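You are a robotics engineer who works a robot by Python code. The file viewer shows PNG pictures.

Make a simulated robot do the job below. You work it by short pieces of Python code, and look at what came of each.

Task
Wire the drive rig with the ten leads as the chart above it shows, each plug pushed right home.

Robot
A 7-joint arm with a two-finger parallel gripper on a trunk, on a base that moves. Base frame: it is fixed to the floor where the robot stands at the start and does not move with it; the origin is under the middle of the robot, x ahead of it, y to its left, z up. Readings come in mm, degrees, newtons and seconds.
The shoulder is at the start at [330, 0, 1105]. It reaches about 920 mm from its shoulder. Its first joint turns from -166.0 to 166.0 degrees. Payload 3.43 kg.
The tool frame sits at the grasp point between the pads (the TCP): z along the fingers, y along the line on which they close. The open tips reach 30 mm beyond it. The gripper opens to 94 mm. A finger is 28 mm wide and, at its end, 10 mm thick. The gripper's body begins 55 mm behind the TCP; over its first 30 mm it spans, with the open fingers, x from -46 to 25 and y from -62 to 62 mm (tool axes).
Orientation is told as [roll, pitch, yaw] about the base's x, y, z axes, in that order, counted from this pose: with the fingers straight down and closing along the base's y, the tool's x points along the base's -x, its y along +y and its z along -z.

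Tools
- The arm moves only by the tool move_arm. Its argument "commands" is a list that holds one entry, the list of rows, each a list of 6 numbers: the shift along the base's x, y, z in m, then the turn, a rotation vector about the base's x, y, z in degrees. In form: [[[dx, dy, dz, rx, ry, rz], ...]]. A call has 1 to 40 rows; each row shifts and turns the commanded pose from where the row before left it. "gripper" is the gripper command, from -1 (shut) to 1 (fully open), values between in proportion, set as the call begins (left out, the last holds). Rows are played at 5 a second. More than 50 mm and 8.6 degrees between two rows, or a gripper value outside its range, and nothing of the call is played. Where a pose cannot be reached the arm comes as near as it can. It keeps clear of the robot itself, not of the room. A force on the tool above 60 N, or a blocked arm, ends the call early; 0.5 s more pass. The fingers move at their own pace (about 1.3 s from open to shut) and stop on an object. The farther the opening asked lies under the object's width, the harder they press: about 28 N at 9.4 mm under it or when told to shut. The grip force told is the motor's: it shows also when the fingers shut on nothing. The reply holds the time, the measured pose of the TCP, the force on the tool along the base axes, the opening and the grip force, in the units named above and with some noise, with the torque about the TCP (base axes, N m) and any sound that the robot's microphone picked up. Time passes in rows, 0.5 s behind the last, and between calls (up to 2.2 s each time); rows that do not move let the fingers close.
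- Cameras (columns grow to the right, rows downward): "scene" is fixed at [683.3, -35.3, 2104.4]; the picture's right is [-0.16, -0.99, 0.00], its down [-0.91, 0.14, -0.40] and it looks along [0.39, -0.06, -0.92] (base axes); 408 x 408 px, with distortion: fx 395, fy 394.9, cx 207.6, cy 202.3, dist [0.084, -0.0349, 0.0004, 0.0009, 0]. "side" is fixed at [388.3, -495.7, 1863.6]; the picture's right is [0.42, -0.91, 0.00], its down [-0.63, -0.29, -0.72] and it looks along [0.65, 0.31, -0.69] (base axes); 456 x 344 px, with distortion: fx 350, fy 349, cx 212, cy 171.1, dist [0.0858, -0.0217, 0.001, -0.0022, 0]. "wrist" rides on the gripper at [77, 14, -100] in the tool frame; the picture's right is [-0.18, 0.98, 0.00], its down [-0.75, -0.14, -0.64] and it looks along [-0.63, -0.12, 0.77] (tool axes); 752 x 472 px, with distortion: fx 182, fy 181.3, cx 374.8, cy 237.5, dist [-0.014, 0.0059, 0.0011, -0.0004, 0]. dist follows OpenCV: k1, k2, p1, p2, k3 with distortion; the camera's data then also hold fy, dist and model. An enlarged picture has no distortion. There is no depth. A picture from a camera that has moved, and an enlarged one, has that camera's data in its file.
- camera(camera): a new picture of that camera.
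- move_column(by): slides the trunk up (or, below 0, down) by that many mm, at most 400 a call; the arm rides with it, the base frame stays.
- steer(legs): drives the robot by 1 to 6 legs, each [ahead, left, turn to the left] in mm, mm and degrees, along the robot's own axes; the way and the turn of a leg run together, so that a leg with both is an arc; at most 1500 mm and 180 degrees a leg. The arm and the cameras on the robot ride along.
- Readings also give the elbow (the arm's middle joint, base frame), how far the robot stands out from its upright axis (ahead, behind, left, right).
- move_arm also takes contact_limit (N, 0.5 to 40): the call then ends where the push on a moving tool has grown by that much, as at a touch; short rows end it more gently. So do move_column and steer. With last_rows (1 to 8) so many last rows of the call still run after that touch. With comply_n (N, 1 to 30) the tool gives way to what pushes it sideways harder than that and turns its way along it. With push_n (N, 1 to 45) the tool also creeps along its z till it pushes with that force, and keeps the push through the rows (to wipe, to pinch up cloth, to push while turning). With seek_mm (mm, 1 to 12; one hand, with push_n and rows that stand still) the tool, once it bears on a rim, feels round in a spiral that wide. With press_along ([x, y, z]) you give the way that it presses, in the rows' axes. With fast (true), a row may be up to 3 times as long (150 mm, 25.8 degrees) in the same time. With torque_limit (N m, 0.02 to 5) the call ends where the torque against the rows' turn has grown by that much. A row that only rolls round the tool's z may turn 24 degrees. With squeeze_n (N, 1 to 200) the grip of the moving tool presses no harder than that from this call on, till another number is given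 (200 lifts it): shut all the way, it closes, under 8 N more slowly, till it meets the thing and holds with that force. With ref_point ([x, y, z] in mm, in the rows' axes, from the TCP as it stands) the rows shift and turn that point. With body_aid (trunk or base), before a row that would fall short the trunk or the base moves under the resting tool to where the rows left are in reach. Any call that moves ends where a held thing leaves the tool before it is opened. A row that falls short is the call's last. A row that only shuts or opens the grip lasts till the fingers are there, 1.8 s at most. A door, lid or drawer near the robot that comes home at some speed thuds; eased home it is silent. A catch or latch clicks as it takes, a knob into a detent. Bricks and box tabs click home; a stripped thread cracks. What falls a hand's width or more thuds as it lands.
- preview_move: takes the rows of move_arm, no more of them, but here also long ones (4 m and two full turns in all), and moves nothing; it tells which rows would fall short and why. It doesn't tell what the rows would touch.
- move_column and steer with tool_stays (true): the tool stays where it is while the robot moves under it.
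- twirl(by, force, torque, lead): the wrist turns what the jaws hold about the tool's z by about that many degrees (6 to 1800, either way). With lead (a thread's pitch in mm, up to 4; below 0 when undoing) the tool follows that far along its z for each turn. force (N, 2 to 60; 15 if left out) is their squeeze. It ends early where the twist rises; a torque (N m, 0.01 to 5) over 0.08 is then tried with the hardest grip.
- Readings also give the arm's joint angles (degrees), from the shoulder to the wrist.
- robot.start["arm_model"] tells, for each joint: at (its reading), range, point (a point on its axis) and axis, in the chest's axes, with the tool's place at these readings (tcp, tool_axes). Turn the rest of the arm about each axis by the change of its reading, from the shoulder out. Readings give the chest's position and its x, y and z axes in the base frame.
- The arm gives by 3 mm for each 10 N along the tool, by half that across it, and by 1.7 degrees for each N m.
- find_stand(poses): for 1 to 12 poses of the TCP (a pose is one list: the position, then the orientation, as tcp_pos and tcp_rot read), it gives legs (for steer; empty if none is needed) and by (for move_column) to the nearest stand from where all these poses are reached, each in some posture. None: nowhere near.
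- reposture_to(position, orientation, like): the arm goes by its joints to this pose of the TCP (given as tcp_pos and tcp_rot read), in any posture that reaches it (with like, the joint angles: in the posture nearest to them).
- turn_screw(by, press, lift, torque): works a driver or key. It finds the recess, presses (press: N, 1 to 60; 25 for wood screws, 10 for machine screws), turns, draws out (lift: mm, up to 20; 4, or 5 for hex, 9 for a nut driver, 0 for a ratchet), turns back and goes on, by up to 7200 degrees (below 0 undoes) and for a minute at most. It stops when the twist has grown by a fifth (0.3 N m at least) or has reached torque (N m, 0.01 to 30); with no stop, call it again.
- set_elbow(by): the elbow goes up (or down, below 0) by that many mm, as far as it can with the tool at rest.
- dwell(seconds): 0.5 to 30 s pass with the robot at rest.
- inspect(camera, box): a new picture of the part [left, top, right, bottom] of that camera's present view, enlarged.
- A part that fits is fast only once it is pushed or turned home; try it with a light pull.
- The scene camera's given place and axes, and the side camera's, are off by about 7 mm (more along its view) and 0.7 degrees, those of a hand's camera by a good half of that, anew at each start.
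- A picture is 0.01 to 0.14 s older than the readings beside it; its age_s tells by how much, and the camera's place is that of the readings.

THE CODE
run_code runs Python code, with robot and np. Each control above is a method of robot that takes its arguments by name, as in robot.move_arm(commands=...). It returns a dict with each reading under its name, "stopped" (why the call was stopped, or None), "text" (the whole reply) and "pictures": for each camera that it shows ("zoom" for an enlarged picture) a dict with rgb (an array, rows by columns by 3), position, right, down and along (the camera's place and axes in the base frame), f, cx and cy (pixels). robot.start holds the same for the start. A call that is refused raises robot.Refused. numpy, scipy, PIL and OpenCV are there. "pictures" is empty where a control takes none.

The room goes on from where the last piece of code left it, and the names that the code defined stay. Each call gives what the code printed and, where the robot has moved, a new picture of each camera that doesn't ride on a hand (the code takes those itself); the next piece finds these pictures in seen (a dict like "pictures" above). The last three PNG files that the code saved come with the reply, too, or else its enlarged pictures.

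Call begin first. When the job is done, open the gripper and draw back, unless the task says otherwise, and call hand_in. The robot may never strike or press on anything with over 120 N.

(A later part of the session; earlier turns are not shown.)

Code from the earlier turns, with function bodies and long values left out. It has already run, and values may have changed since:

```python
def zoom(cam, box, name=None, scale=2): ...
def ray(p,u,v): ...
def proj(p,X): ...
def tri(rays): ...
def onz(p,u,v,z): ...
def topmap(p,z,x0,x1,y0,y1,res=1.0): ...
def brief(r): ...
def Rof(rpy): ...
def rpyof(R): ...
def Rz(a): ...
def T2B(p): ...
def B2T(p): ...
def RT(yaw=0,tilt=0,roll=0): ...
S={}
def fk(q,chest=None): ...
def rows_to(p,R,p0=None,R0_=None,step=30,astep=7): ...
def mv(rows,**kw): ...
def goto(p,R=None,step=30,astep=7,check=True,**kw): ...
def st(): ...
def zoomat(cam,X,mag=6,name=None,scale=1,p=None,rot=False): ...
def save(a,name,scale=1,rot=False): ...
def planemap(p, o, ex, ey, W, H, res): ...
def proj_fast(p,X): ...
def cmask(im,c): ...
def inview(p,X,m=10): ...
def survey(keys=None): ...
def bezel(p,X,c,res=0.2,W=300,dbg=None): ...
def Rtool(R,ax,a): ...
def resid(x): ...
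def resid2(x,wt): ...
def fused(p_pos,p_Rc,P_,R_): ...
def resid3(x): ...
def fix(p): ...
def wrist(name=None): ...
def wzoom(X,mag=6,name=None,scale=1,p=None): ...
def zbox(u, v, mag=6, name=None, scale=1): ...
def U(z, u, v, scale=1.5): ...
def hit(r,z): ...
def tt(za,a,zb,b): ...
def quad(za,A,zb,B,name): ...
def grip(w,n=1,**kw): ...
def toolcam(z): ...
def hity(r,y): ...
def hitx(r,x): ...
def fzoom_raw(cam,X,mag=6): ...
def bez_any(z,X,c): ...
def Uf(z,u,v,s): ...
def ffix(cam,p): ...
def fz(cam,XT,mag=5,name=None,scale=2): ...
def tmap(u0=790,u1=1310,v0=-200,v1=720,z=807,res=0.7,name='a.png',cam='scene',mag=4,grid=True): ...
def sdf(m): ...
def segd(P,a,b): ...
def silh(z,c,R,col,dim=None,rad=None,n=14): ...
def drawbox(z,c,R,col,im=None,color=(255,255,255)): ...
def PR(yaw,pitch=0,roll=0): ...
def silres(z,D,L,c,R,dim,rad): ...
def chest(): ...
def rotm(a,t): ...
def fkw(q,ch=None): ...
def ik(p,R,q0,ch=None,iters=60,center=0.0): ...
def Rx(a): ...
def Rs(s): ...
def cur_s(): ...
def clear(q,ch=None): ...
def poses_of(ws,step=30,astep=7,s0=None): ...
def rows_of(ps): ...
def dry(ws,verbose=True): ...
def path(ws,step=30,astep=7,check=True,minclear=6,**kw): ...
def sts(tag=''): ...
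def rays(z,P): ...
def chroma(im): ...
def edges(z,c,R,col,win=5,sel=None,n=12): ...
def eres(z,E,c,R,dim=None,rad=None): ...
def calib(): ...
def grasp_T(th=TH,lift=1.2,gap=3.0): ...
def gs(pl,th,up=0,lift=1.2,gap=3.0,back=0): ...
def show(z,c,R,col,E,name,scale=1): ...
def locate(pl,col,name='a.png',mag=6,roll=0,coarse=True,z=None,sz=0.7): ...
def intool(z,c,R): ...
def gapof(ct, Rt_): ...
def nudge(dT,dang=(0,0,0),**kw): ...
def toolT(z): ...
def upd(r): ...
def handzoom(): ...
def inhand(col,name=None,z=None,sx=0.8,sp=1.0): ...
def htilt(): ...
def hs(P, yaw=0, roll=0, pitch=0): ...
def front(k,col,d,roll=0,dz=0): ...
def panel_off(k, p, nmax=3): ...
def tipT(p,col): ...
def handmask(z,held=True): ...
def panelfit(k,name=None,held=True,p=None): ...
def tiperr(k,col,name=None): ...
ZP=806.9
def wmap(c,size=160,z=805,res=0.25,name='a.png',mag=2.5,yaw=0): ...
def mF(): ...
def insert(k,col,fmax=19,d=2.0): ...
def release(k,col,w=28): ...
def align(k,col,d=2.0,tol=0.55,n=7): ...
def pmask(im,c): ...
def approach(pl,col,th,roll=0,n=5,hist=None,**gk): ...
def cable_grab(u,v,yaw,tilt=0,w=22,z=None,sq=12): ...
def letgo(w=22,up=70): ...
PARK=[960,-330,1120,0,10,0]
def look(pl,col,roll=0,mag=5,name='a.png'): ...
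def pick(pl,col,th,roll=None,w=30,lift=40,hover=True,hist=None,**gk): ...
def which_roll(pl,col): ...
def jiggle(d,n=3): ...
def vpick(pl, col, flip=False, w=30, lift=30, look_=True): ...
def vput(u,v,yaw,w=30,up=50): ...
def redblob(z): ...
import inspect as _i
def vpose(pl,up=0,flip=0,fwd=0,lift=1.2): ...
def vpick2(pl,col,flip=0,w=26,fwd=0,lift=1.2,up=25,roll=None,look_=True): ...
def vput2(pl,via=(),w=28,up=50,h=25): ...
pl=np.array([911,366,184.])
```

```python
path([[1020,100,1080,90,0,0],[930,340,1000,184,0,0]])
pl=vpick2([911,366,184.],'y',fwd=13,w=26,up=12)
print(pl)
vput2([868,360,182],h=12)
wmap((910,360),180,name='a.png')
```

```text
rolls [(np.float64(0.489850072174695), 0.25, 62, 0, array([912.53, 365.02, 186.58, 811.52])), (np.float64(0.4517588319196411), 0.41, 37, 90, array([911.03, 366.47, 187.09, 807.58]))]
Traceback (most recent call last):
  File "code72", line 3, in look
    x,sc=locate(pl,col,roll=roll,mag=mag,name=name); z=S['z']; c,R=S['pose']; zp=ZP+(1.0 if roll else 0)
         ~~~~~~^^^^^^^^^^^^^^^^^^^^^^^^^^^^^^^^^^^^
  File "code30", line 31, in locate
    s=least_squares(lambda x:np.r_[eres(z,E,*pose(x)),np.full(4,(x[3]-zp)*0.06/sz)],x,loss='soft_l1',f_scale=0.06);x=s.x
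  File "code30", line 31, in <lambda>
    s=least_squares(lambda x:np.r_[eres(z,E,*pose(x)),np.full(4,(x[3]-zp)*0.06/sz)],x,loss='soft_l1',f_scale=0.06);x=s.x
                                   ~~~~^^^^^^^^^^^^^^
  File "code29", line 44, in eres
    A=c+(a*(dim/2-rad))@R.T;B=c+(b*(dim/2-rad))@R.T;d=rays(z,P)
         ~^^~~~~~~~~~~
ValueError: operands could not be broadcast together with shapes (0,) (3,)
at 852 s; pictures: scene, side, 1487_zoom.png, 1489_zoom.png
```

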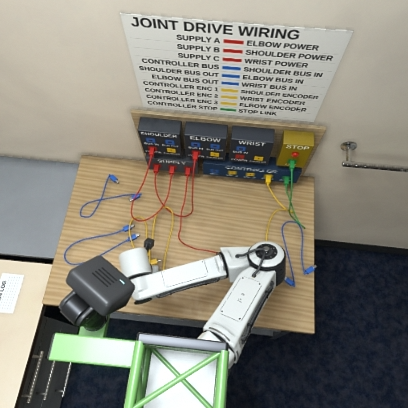

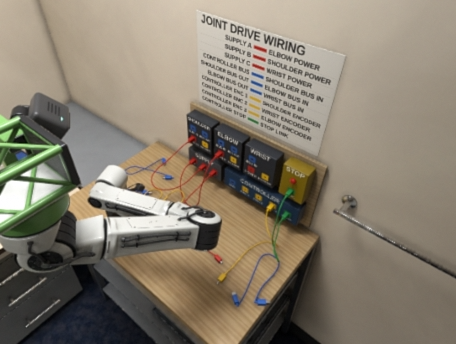

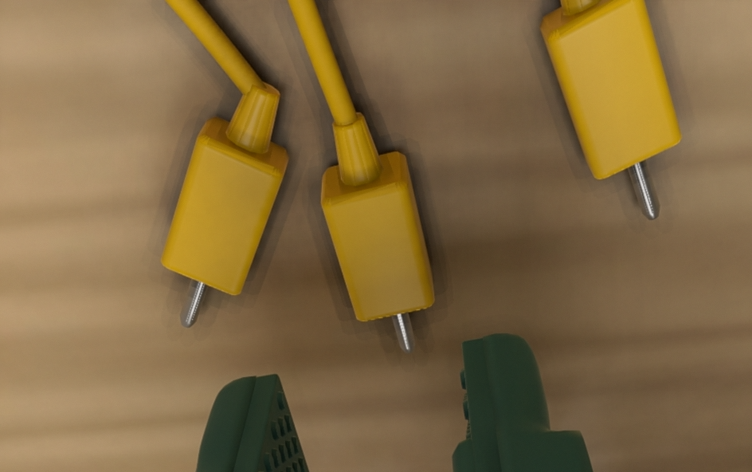

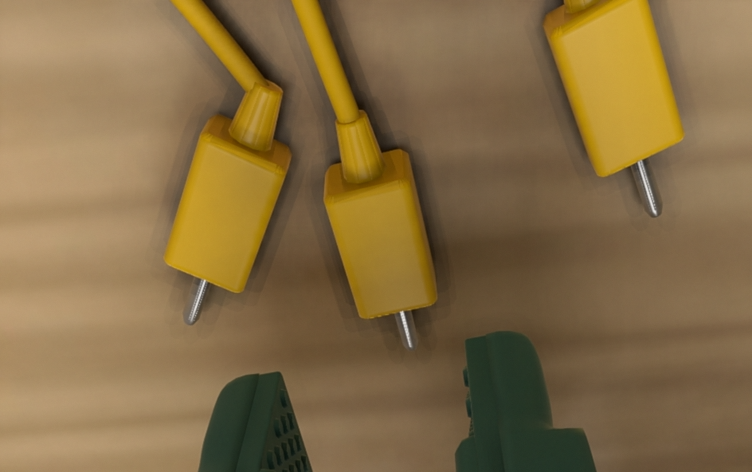

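```python
pl=vpick2([911,366,186.],'y',fwd=13,w=26,up=12,roll=0)
print(pl)
vput2([868,360,182],h=12)
wmap((910,360),180,name='a.png')
```

```text
look [912.83 365.34 186.44 811.09] [0.24, 62.0, 0.055] -> [911.16 365.61]
look [914.23 365.66 186.83 810.91] [0.3, 62.0, 0.07] -> [912.3  365.94]
vclosed s [901.  363.5 829.8 187.   -0.1  -0.1] F [-0.2 -0.9  0.9] w 14.8 27.6 q [35, 69, -120, 138, 53, -87, -77] clr (84.3, 'hand/table') t 858.8
[912.3  365.94 186.83]
put s [854.2 361.  830.5 181.9  -0.2   0.2] F [ 0.3 -0.6  0.1] w 14.8 28.0 q [36, 66, -125, 144, 48, -91, -67] clr (84.9, 'hand/table') t 861.7
  >> out of reach, approached as far as the arm can: row 4 (row 4: joint 4, 6 at its end (1 is at the shoulder); short by 14.0 mm and 0.0 degrees)
at 864 s; pictures: scene, side, b.png, a.png
```

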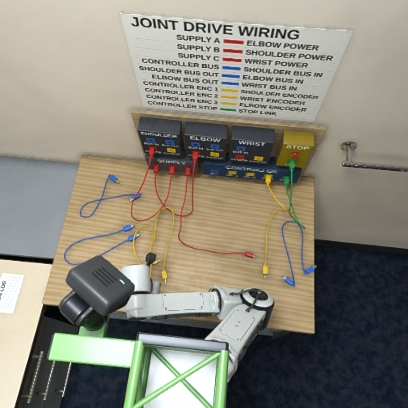

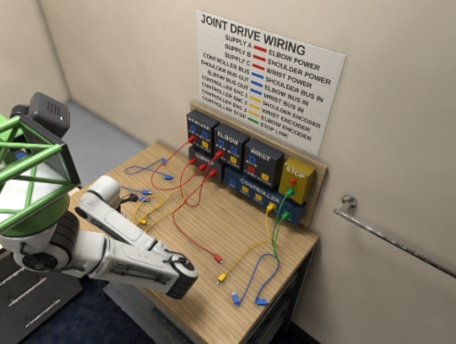

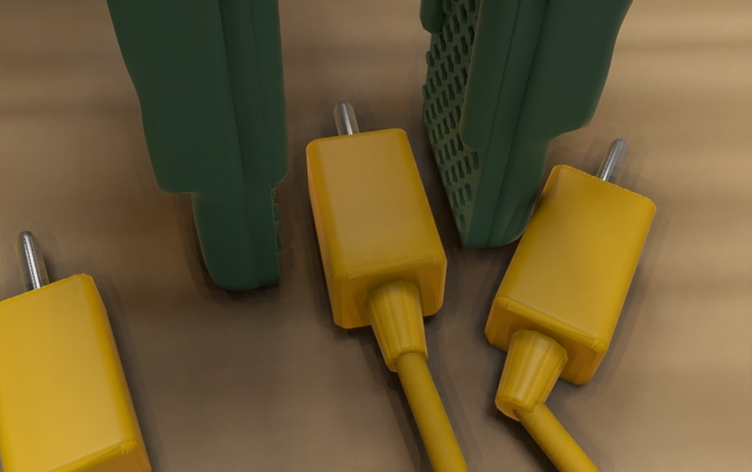

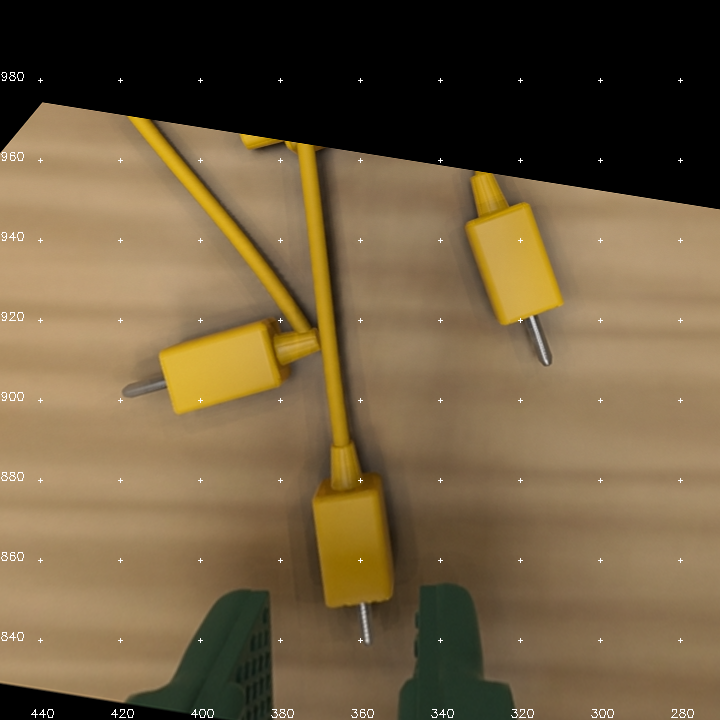

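```python
pl=np.array([865,362,184.])
sts()
dry([gs(pl,33,70),gs(pl,33,0),gs(pl,33,40)])
pl=pick(pl,'y',33,roll=0)
```

```text
s [857.1 359.5 869.1 181.9   0.3   0.2] F [0.5 0.5 0.8] w 27.8 0.1 q [44, 46, -114, 147, 47, -115, -79] clr (94.8, 'elbow/table') t 863.8
dry: q [32, 73, -106, 126, 100, -87, -89] err 0.0 clear (51.6, 'hand/table') | every row is in reach
look [867.09 360.8  187.86 807.17] [0.11, 62.0, 0.03] -> [866.81 360.81]
look [866.86 361.74 188.05 807.99] [0.14, 62.0, 0.075] -> [865.26 361.73]
plug [868.87 360.35 187.99 808.2 ] [0.12, 62.0, 0.071] gap/lift/y [4.09, 7.7, -0.74] corr [-0.57  0.71 -6.51] -0.1
plug [869.55 361.   187.8  807.26] [0.12, 63.0, 0.052] gap/lift/y [1.63, 2.03, 0.54] corr [ 2.05 -0.26 -0.85] -0.1
plug [868.93 360.31 187.8  807.96] [0.12, 62.0, 0.061] gap/lift/y [1.54, 0.59, 0.57] corr [ 2.15 -0.29  0.59] -0.2
plug [868.43 360.42 187.94 808.36] [0.12, 63.0, 0.059] gap/lift/y [3.62, 0.9, -0.55] corr [-0.08  0.52  0.28] -0.2
closed s [884.1 362.4 834.4 188.   32.8  -0.1] F [-0.3 -0.2  0.2] w 14.9 28.4 q [33, 62, -105, 122, 92, -96, -94] clr (51.4, 'hand/table') t 873.9
inhand [-1.31  0.17 32.43 31.36] d [-0.27  0.17 -0.47 -1.4 ] n 51 good 41 gap 3.38
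at 876 s; pictures: scene, side, a.png, b.png
```

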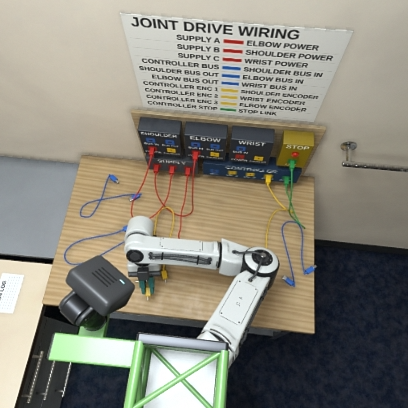

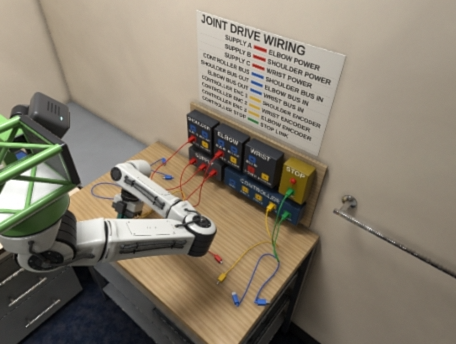

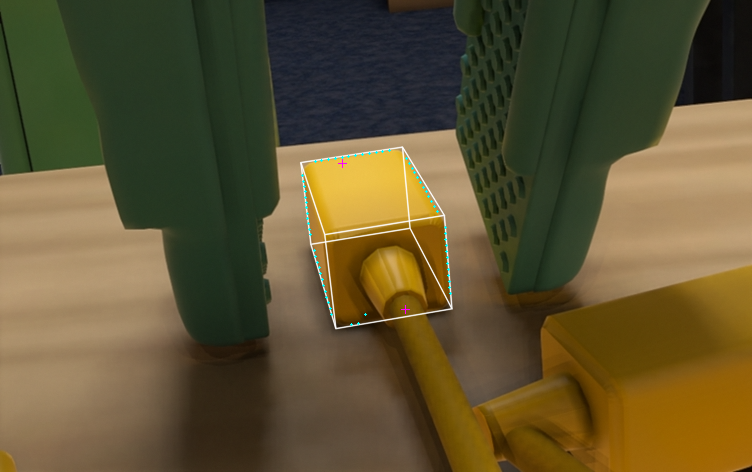

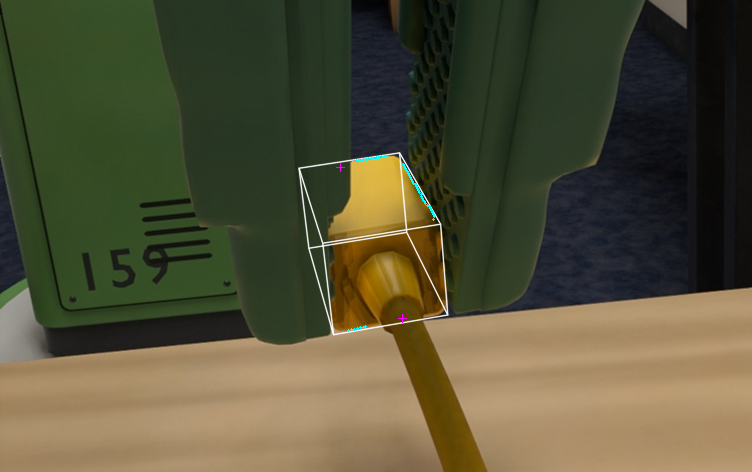

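```python
ws=[hs([930,340,930],185),hs([980,310,1020],150),hs([1020,250,1040],80),hs([1080,190,1020],10)]
dry(ws+[hs([1170,135,930],0),front('e1','y',22)])
path(ws,step=22,astep=6); sts()
tmap(cam='scene',name='a.png'); fz('side',[1020,330,850],3,'b.png',2)
```

```text
dry: q [56, 73, -102, 107, 43, -67, 61] err 0.0 clear (58.5, 'hand/rig') | every row is in reach
 s [1061.2  188.3 1046.2    9.9   31.3    0.2] F [-0.   0.1  0.1] w 14.9 27.7 q [68, 88, -101, 146, 50, -75, 74] clr (222.2, 'hand/rig') t 883.2
at 883 s; pictures: scene, side, a.png, b.png
```

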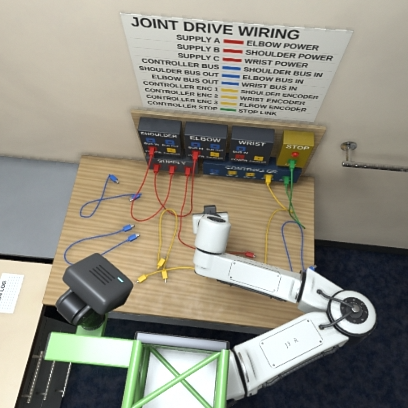

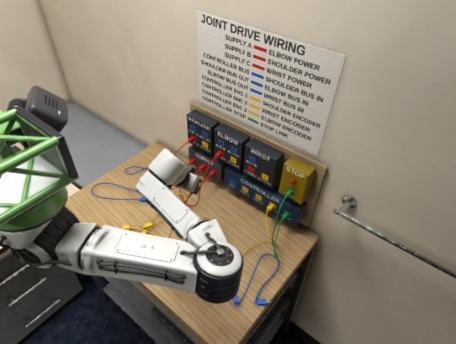

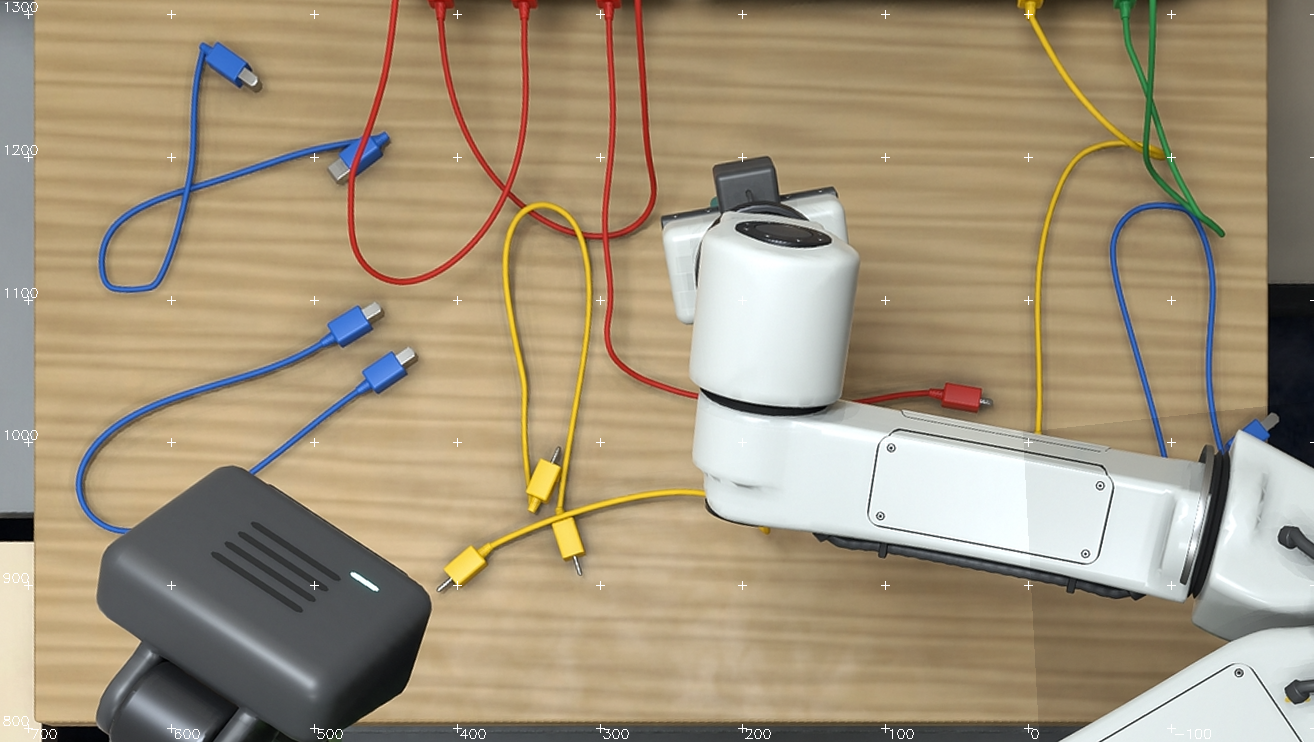

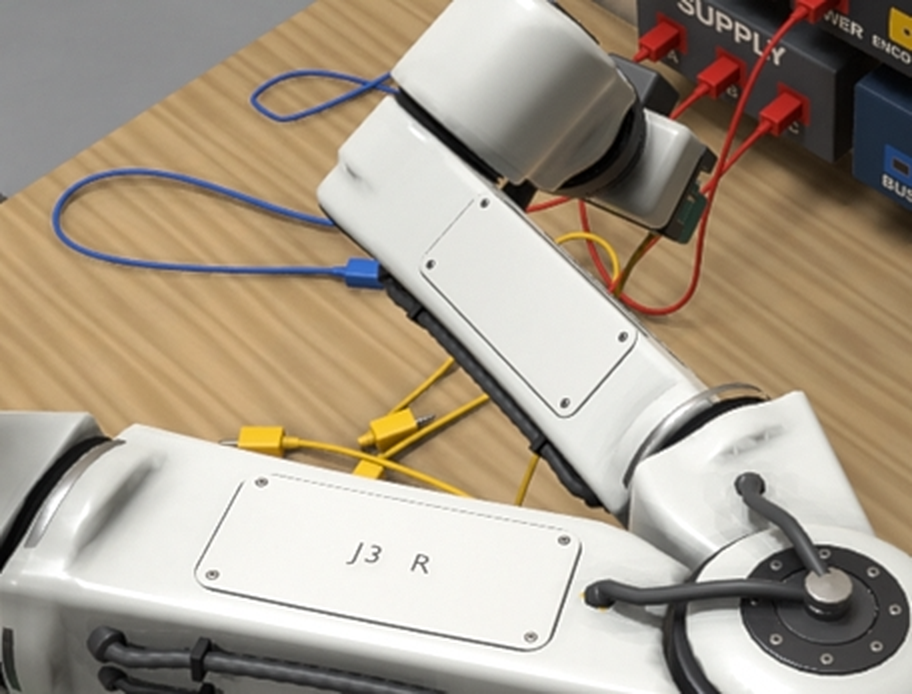

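```python
path([hs([1170,135,940],0),hs([1225,132,895],0)],step=18); upd(robot.dwell(seconds=0.5))
S['ht']=inhand('y','b.png')
path([front('e1','y',22)],step=10,contact_limit=6); upd(robot.dwell(seconds=0.5))
ok=insert('e1','y'); print(ok)
```

```text
inhand [-1.12  0.19 32.58 30.69] d [ 0.19  0.19  0.15 -0.66] n 42 good 26 gap 3.19
  tip err [-23.33   2.51  -0.45] ang [ 0.3 -0.1 -0. ] camcorr [-0.3  -0.51  0.23] (75, 36, 38) F [-0.   0.2  0.1]
  tip err [-2.13 -1.29  0.26] ang [ 0.3 -0.  -0. ] camcorr [ 0.59 -0.26  0.41] (82, 36, 46) F [ 0.1 -0.2 -0.2]
  tip err [-2.83 -0.63  0.37] ang [ 0.3 -0.1 -0. ] camcorr [ 0.54 -0.47 -0.29] (82, 36, 46) F [ 0.4 -0.1 -0.4]
  tip err [-3.6   0.14  0.02] ang [ 0.3 -0.1 -0.1] camcorr [-0.54  0.43  0.47] (82, 36, 46) F [-0.   0.3 -0.2]
  tip err [-2.44  0.32  0.57] ang [ 0.3 -0.1 -0.1] camcorr [ 0.    0.59 -0.49] (83, 37, 46) F [-0.1  0.3  0.2]
  tip err [-2.42  0.28  0.58] ang [ 0.3 -0.1 -0.1] camcorr [ 0.06  0.58 -0.49] (83, 37, 46) F [-0.3  0.1 -0.4]
  tip err [-1.24  0.37  0.09] ang [ 0.3 -0.1 -0. ] camcorr [0.15 0.42 0.48] (83, 37, 46) F [ 0.2  0.1 -0.3]
  tip err [0.08 1.53 0.14] ang [ 0.2 -0.1 -0.2] camcorr [-0.03 -0.15 -0.29] (89, 41, 48) F [-1.  -1.   0.9]
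  tip err [ 0.38  1.49 -0.27] ang [ 0.3 -0.4 -0.1] camcorr [-0.14  0.27 -0.08] (87, 40, 47) F [-6.3 -0.1  1.4]
  tip err [3.9  0.11 1.2 ] ang [ 0.2 -0.  -0.3] camcorr [-0.55  0.19 -0.3 ] (90, 42, 48) F [-6.9 -1.5  2.6]
  tip err [6.98 0.07 1.22] ang [ 0.2 -0.  -0.3] camcorr [-0.06  0.15 -0.43] (93, 45, 48) F [-4.9 -1.   3.6]
  tip err [8.5  0.14 1.15] ang [-0.1 -0.4 -0.3] camcorr [0.12 0.   0.05] (94, 46, 48) F [-9.1 -2.7  2.6]
  tip err [9.12 0.16 1.15] ang [-0.1 -0.6 -0.3] camcorr [ 0.07 -0.28  0.  ] (95, 47, 48) F [-11.   -3.    2.6]
  tip err [11.89  0.17  1.05] ang [-0.1 -0.8 -0.3] camcorr [-0.27  0.42 -0.54] (96, 48, 48) F [-12.3  -1.5   0.3]
  >> heard: snap
  tip err [13.3   0.14  0.99] ang [ 0.  -0.8 -0.2] camcorr [ 0.15  0.33 -0.09] (96, 48, 48) F [-11.6  -1.1   0.1]
  tip err [13.48  0.18  0.97] ang [-0.  -0.9 -0.2] camcorr [ 0.16  0.4  -0.05] (96, 48, 48) F [-14.6  -0.5   1.7]
  tip err [13.52  0.19  0.82] ang [-0.2 -1.2 -0.3] camcorr [-0.14  0.73  0.26] (96, 48, 48) F [-21.1  -2.8   3.8]
snapped True depth 13.5 of 14.0
True
at 907 s; pictures: scene, side, b.png, a.png
```

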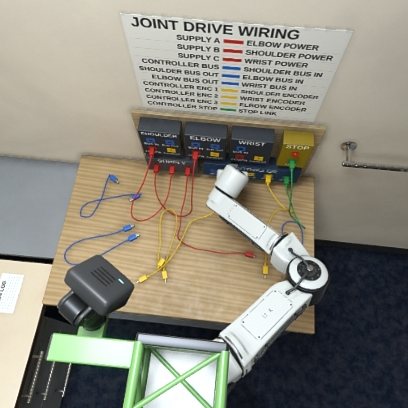

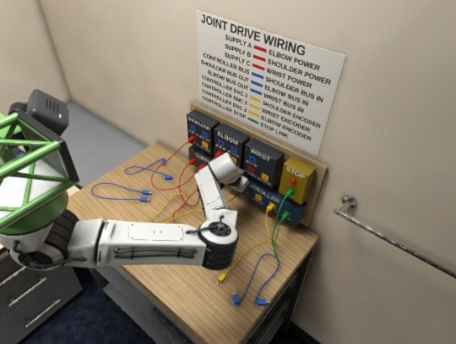

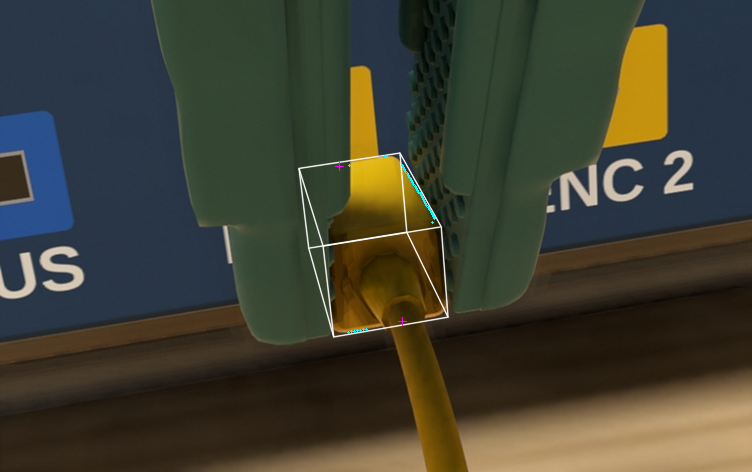

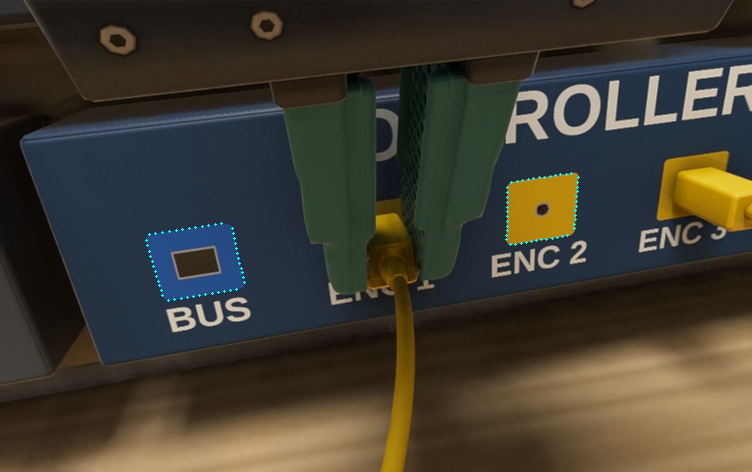

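```python
release('e1','y'); s=cur_s(); path([s+[-70,0,70,0,0,0],[1080,0,1100,0,15,0],PARK]); tmap()
tmap(860,1060,260,460,res=0.25,mag=5,name='c.png')
```

```text
at 918 s; pictures: scene, side, b.png, a.png, c.png
```

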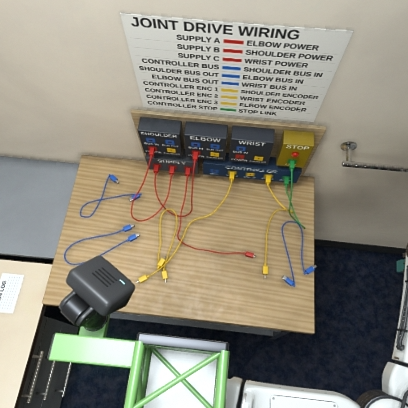

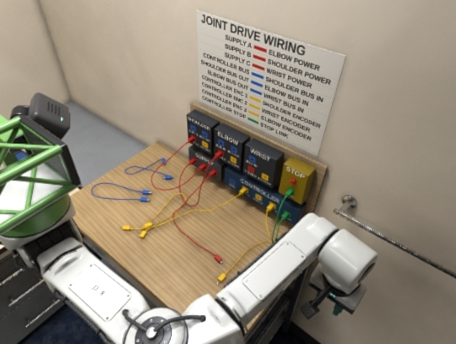

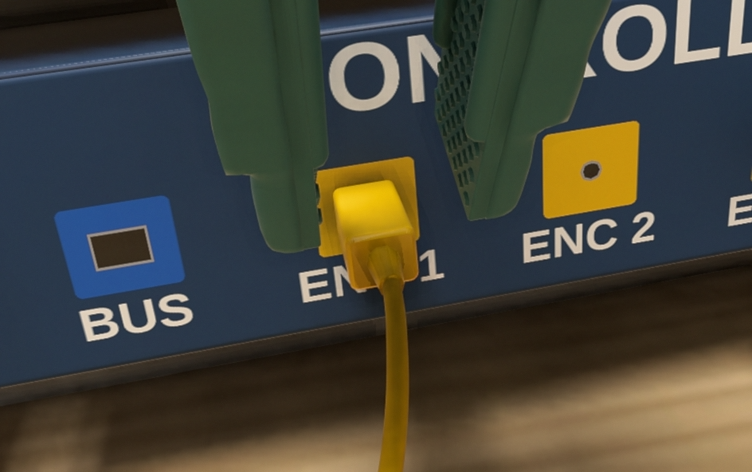

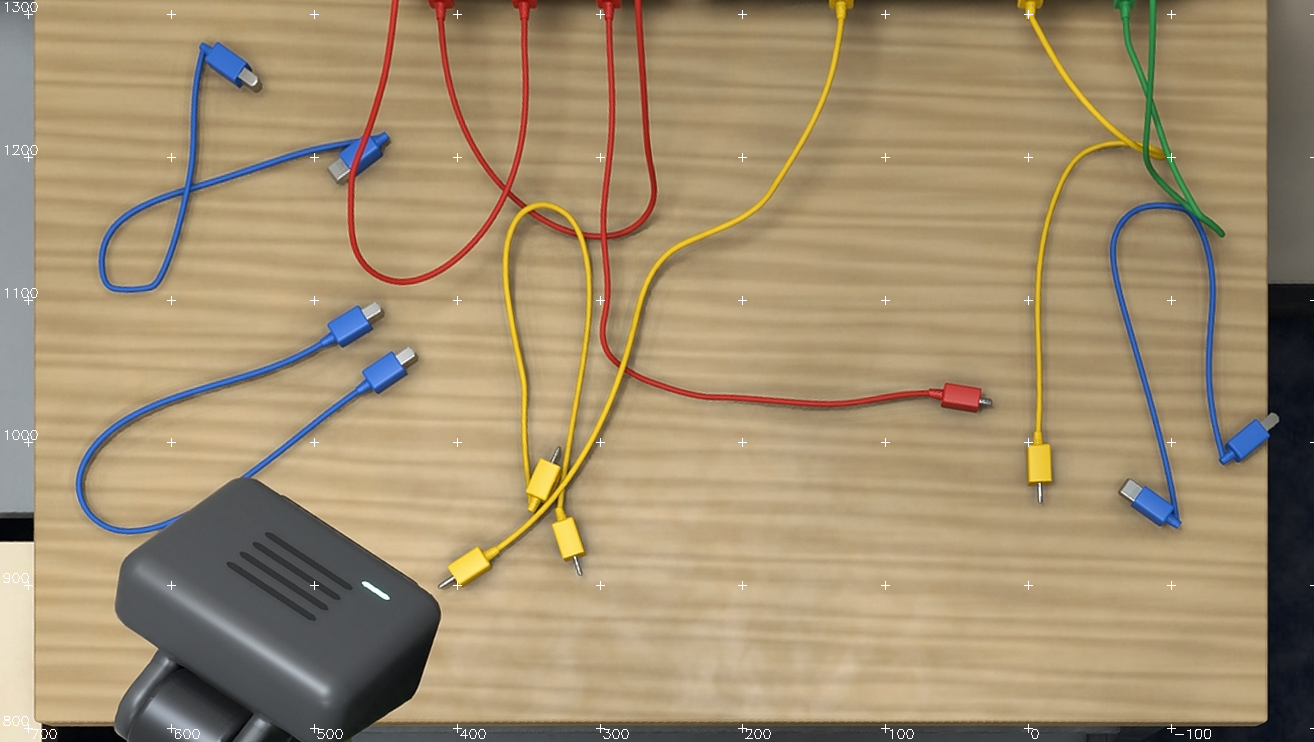

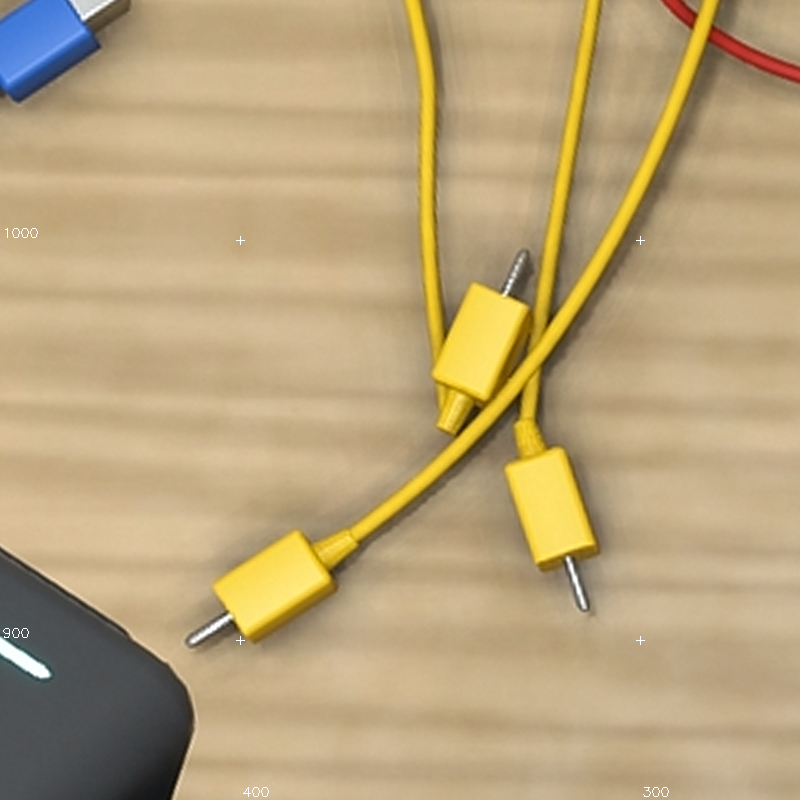

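```python
pl=np.array([913.5,391,124.])
path([[1020,100,1080,60,10,0],[950,330,1000,120,25,0],gs(pl,33,100)])
pl=pick(pl,'y',33,roll=0)
ws=[hs([950,370,920],120),hs([1010,340,1010],80),hs([1090,330,1030],15),hs([1180,336,1015],0),hs([1225,336,1006],0)]
dry(ws+[front('sh_enc','y',0)])
```

```text
look [914.99 388.74 123.26 807.9 ] [0.08, 62.0, 0.043] -> [914.53 389.64]
look [914.75 388.7  123.19 807.77] [0.11, 62.0, 0.075] -> [914.17 389.88]
plug [914.86 389.18 123.59 808.05] [0.11, 62.0, 0.056] gap/lift/y [4.03, 9.57, 0.64] corr [-0.56  0.29 -8.35] 0.5
plug [914.93 388.33 123.49 807.6 ] [0.11, 62.0, 0.06] gap/lift/y [2.9, 1.55, 0.37] corr [ 0.22 -0.55 -0.34] 0.5
closed s [924.5 375.4 834.8 122.9  33.2  -0.2] F [ 0.5  0.2 -0.3] w 14.5 27.6 q [50, 65, -113, 130, 78, -64, -43] clr (51.1, 'hand/table') t 932.6
inhand [-0.22  0.21 32.86 32.15] d [-0.26  0.21 -0.24 -1.06] n 54 good 45 gap 2.8
dry: q [30, 85, -93, 105, 53, -81, 78] err 0.0 clear (37.2, 'hand/rig') | every row is in reach
at 934 s; pictures: scene, side, a.png, b.png
```

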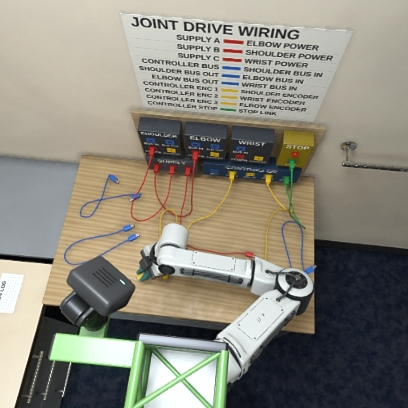

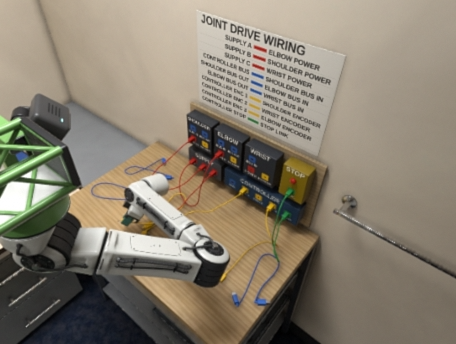

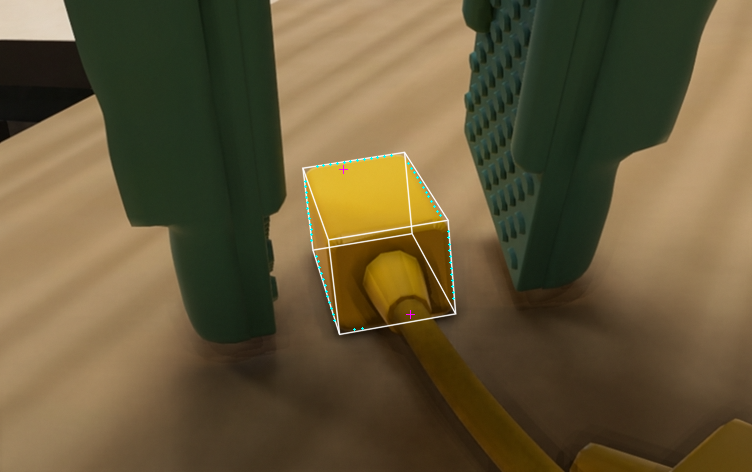

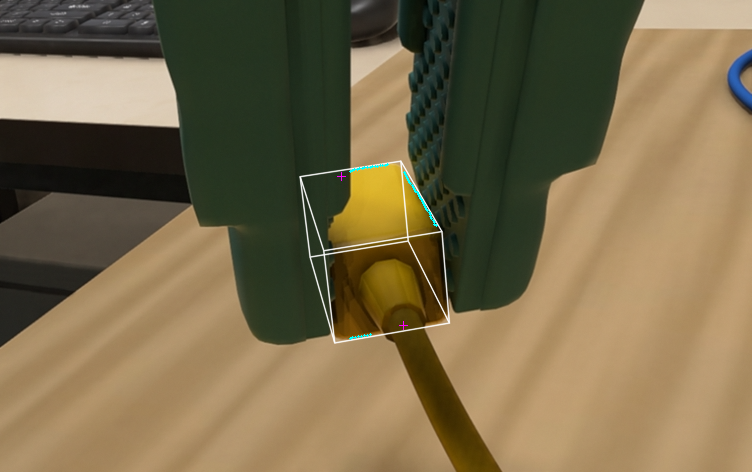

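```python
path(ws[:-1],step=20,astep=6); upd(robot.dwell(seconds=0.5)); sts()
S['ht']=inhand('y','b.png')
path([front('sh_enc','y',22)],step=10,contact_limit=6); upd(robot.dwell(seconds=0.5))
ok=insert('sh_enc','y'); print(ok)
```

```text
s [1164.9  338.1 1043.3   -0.    32.4   -0. ] F [-0.4  0.3  0.5] w 14.5 28.2 q [34, 79, -89, 122, 49, -94, 84] clr (122.0, 'hand/rig') t 940.7
inhand [-0.14  0.19 32.94 31.56] d [ 0.07  0.19  0.09 -0.59] n 51 good 34 gap 2.68
  tip err [-25.51  -1.79   0.16] ang [-0.1 -0.2 -0. ] camcorr [0. 0. 0.] (0, 0, 0) F [-0.1 -0.2  0.3]
  tip err [-1.39  0.36  1.41] ang [-0.1 -0.1 -0.1] camcorr [0. 0. 0.] (1, 0, 0) F [ 0.6 -0.  -0.2]
  tip err [-1.93  0.54 -0.05] ang [-0.2 -0.1 -0. ] camcorr [0. 0. 0.] (1, 0, 0) F [ 0.1 -0.4 -0.5]
  tip err [ 1.62  0.35 -0.61] ang [-0.2 -0.2 -0.1] camcorr [0. 0. 0.] (1, 0, 0) F [-1.6 -0.3  0.5]
  tip err [ 2.09 -0.53 -0.67] ang [-0.3 -0.5 -0.2] camcorr [0. 0. 0.] (0, 0, 0) F [-8.2 -1.8  2. ]
  tip err [ 5.4  -0.85  0.49] ang [-0.2 -0.1 -0.2] camcorr [0. 0. 0.] (0, 0, 0) F [-4.  -1.4  2.3]
  tip err [7.22 0.16 1.19] ang [-0.2 -0.1 -0.2] camcorr [0. 0. 0.] (0, 0, 0) F [-3.2 -1.3  2.8]
  tip err [8.11 0.01 0.74] ang [-0.2 -0.4 -0.3] camcorr [0. 0. 0.] (0, 0, 0) F [-6.5 -2.   1.4]
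  tip err [8.97 0.21 0.59] ang [-0.3 -0.9 -0.3] camcorr [0. 0. 0.] (0, 0, 0) F [-10.7  -2.9   0.1]
  tip err [11.61 -0.22  0.38] ang [-0.2 -0.7 -0.2] camcorr [0. 0. 0.] (0, 0, 0) F [-9.9 -1.9  1.4]
  >> heard: snap
  tip err [14.24 -1.    0.98] ang [-0.2 -0.6 -0.2] camcorr [0. 0. 0.] (0, 0, 0) F [-10.8  -1.8   1.8]
  tip err [14.12 -0.96  0.45] ang [-0.2 -1.1 -0.3] camcorr [0. 0. 0.] (0, 0, 0) F [-19.5  -2.9   1.8]
snapped True depth 14.1 of 14.0
True
at 957 s; pictures: scene, side, b.png
```

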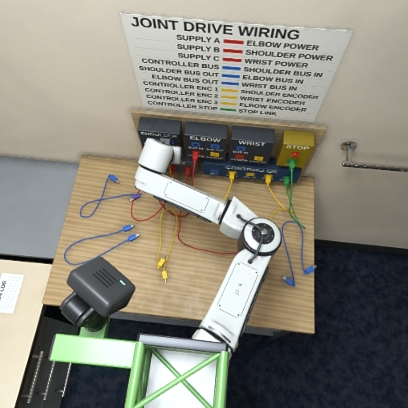

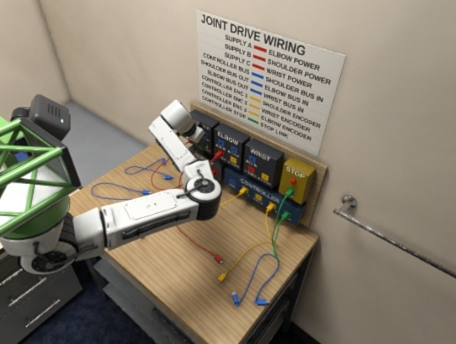

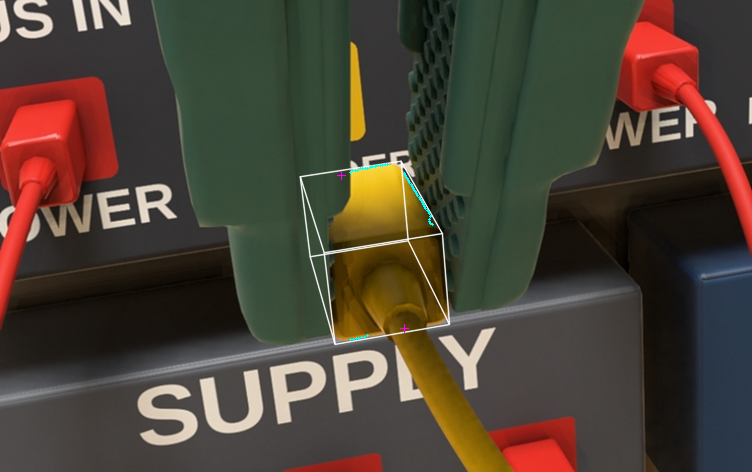

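```python
src=_i.getsource(panelfit)
src=src.replace("    t=np.arange(-4,4.01,0.1)\n","""    t=np.arange(-4,4.01,0.1)
    hm=hm.astype(np.uint8).copy()
    for j in USED:
        if np.linalg.norm(SK[j]-SK[k])>200: continue
        B=np.array([[a,b,c] for a in(0,-38) for b in(-9.2,9.2) for c in(-9.2,9.2)])+SK[j]
        Q=proj_fast(z,B@Rz(HD).T)
        if np.abs(Q).max()<5000: cv2.fillConvexPoly(hm,cv2.convexHull(np.round(Q).astype(np.int32)),1)
    hm=hm>0
""").replace("if j in USED or np.linalg.norm","if np.linalg.norm")
panelfit_old=panelfit
exec(src)
print(panelfit('sh_enc','c.png'))
release('sh_enc','y'); s=cur_s(); path([s+[-70,0,60,0,0,0],[1100,100,1130,0,15,0],PARK]); tmap()
```

```text
(array([-0.33,  1.07,  0.2 ]), (97, 42, 47))
at 970 s; pictures: scene, side, c.png, b.png, a.png
```

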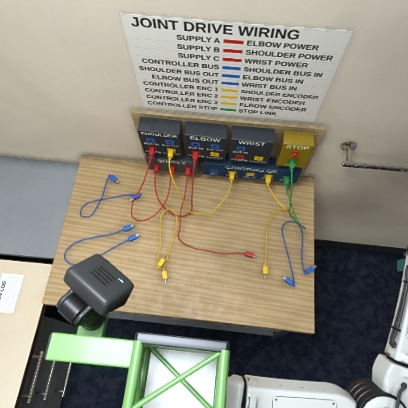

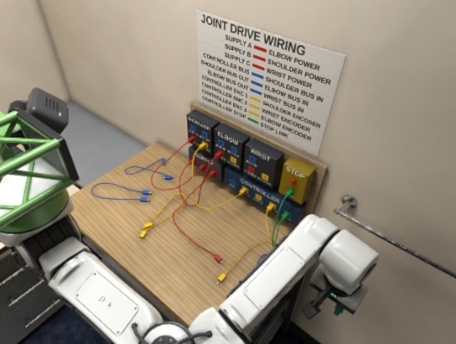

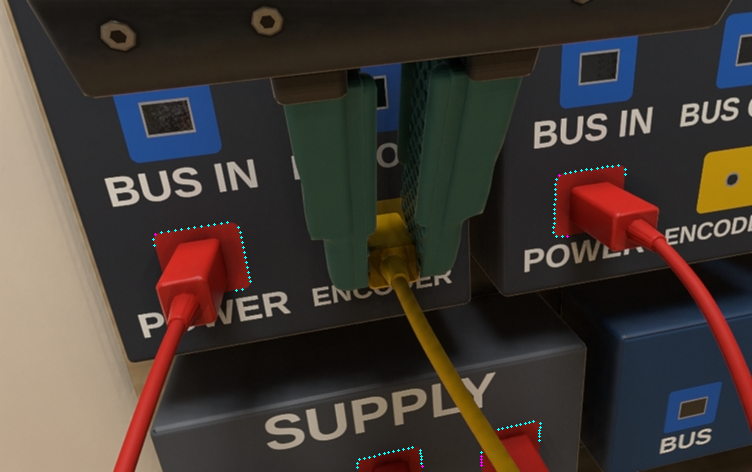

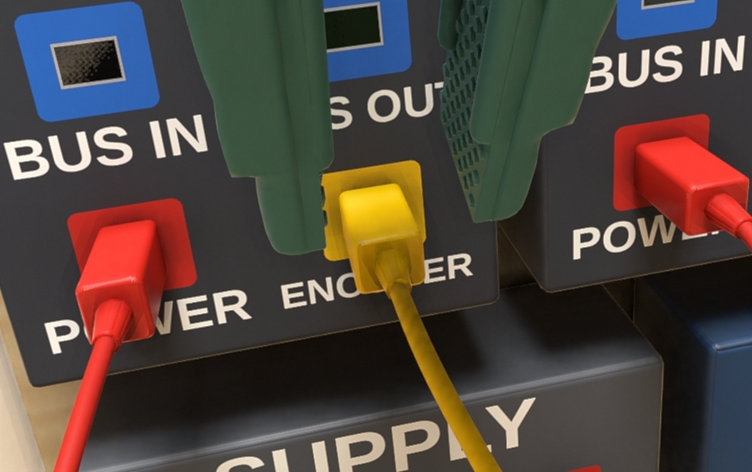

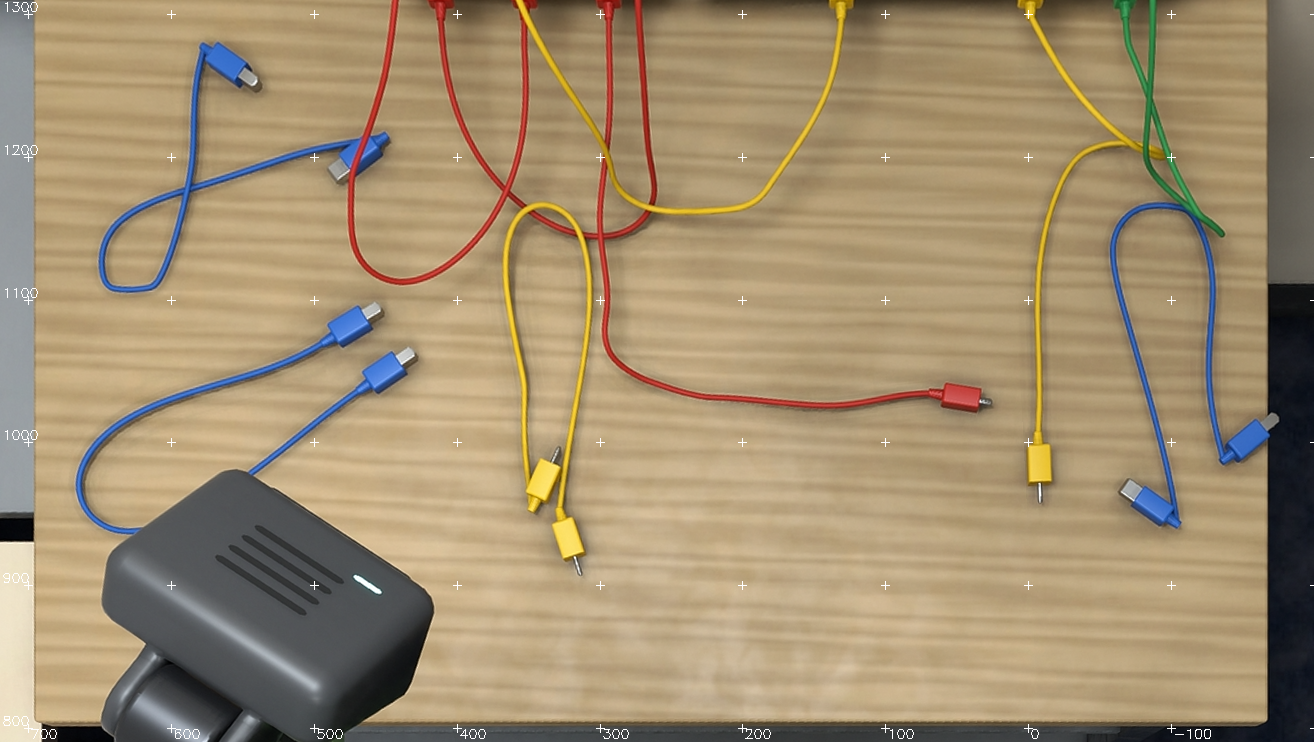

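```python
pl=np.array([956,-84.5,56.])
pre=[[980,-150,1000,40,0,0]]
dry(pre+[vpose(pl,50,0,8,5.5),vpose(pl,0,0,8,5.5),vpose([935,-95,120],15,0,8,5.5),vpose([915,-100,185],0,0,8,5.5),gs([915,-100,185],38,70),gs([915,-100,185],38,0),gs([915,-100,185],38,60)])
path(pre+[vpose(pl,60,0,8,5.5)]); upd(robot.dwell(seconds=0.5))
print(which_roll(pl,'b')); wmap((960,-100),160,name='b.png')
```

```text
dry: q [73, 90, -117, 103, 99, -99, -156] err 0.1 clear (40.0, 'hand/table') | every row is in reach
rolls [(np.float64(0.5625414862055168), 0.4, 38, 0, array([956.96, -86.94,  55.55, 808.26])), (np.float64(0.216996376121042), 0.17, 59, 90, array([955.97, -86.55,  55.23, 807.85]))]
(90, array([955.97, -86.55,  55.23, 807.85]))
at 974 s; pictures: scene, side, b.png
```

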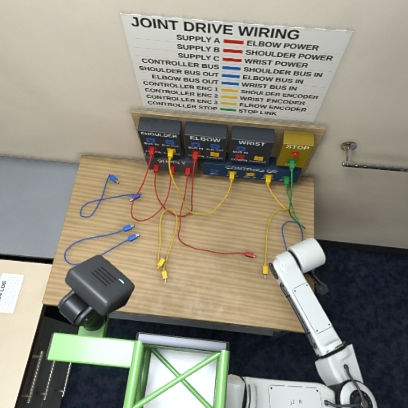

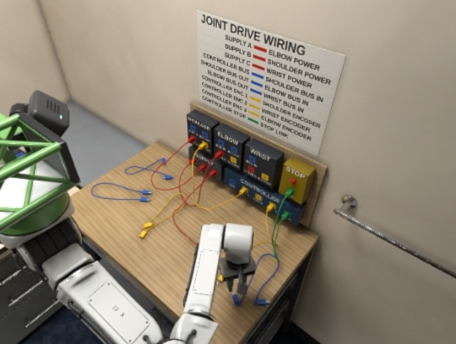

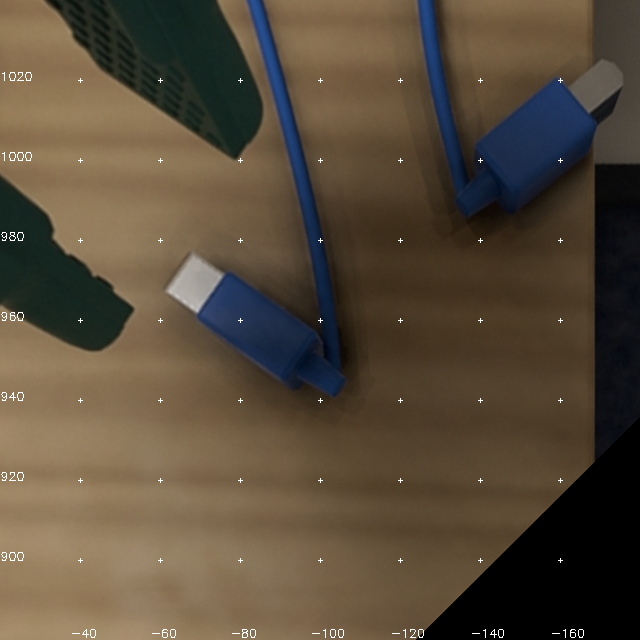

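```python
pl=vpick2([956,-86.5,55.3],'b',fwd=8,lift=5.5,w=24,up=10,roll=90)
vput2([922,-85,140],h=10,up=30)
sts()
pl=np.array([922,-85,140.])
path([gs(pl,38,70)]); upd(robot.dwell(seconds=0.5)); print(which_roll(pl,'b')); wzoom(T2B([922,-85,807]),4,'a.png')
```

```text
look [956.16 -86.7   55.23 807.36] [0.22, 58.0, 0.051] -> [955.99 -86.85]
look [955.74 -86.09  54.8  807.14] [0.29, 57.0, 0.104] -> [955.45 -86.34]
vclosed s [960.3 -79.7 838.6  55.2  -0.3   0. ] F [-0.4 -0.9 -0.5] w 12.8 27.9 q [96, 69, -108, 120, 62, -86, -26] clr (91.7, 'hand/table') t 980.9
put s [916.8 -77.6 839.7 139.9  -0.1  -0.1] F [ 0.4 -0.6 -0.1] w 12.8 27.9 q [98, 82, -119, 127, 65, -72, -105] clr (91.9, 'hand/table') t 986.0
 s [917.  -77.7 867.9 139.9  -0.1  -0.1] F [ 0.5  0.1 -0.3] w 27.9 0.1 q [99, 84, -116, 130, 69, -74, -105] clr (120.8, 'hand/table') t 987.5
rolls [(np.float64(0.5637276508507221), 0.44, 43, 0, array([920.94, -82.  , 135.7 , 806.76])), (np.float64(0.5705143604575413), 0.29, 61, 90, array([919.96, -80.5 , 140.19, 804.51]))]
(0, array([920.94, -82.  , 135.7 , 806.76]))
at 990 s; pictures: scene, side, b.png, a.png
```

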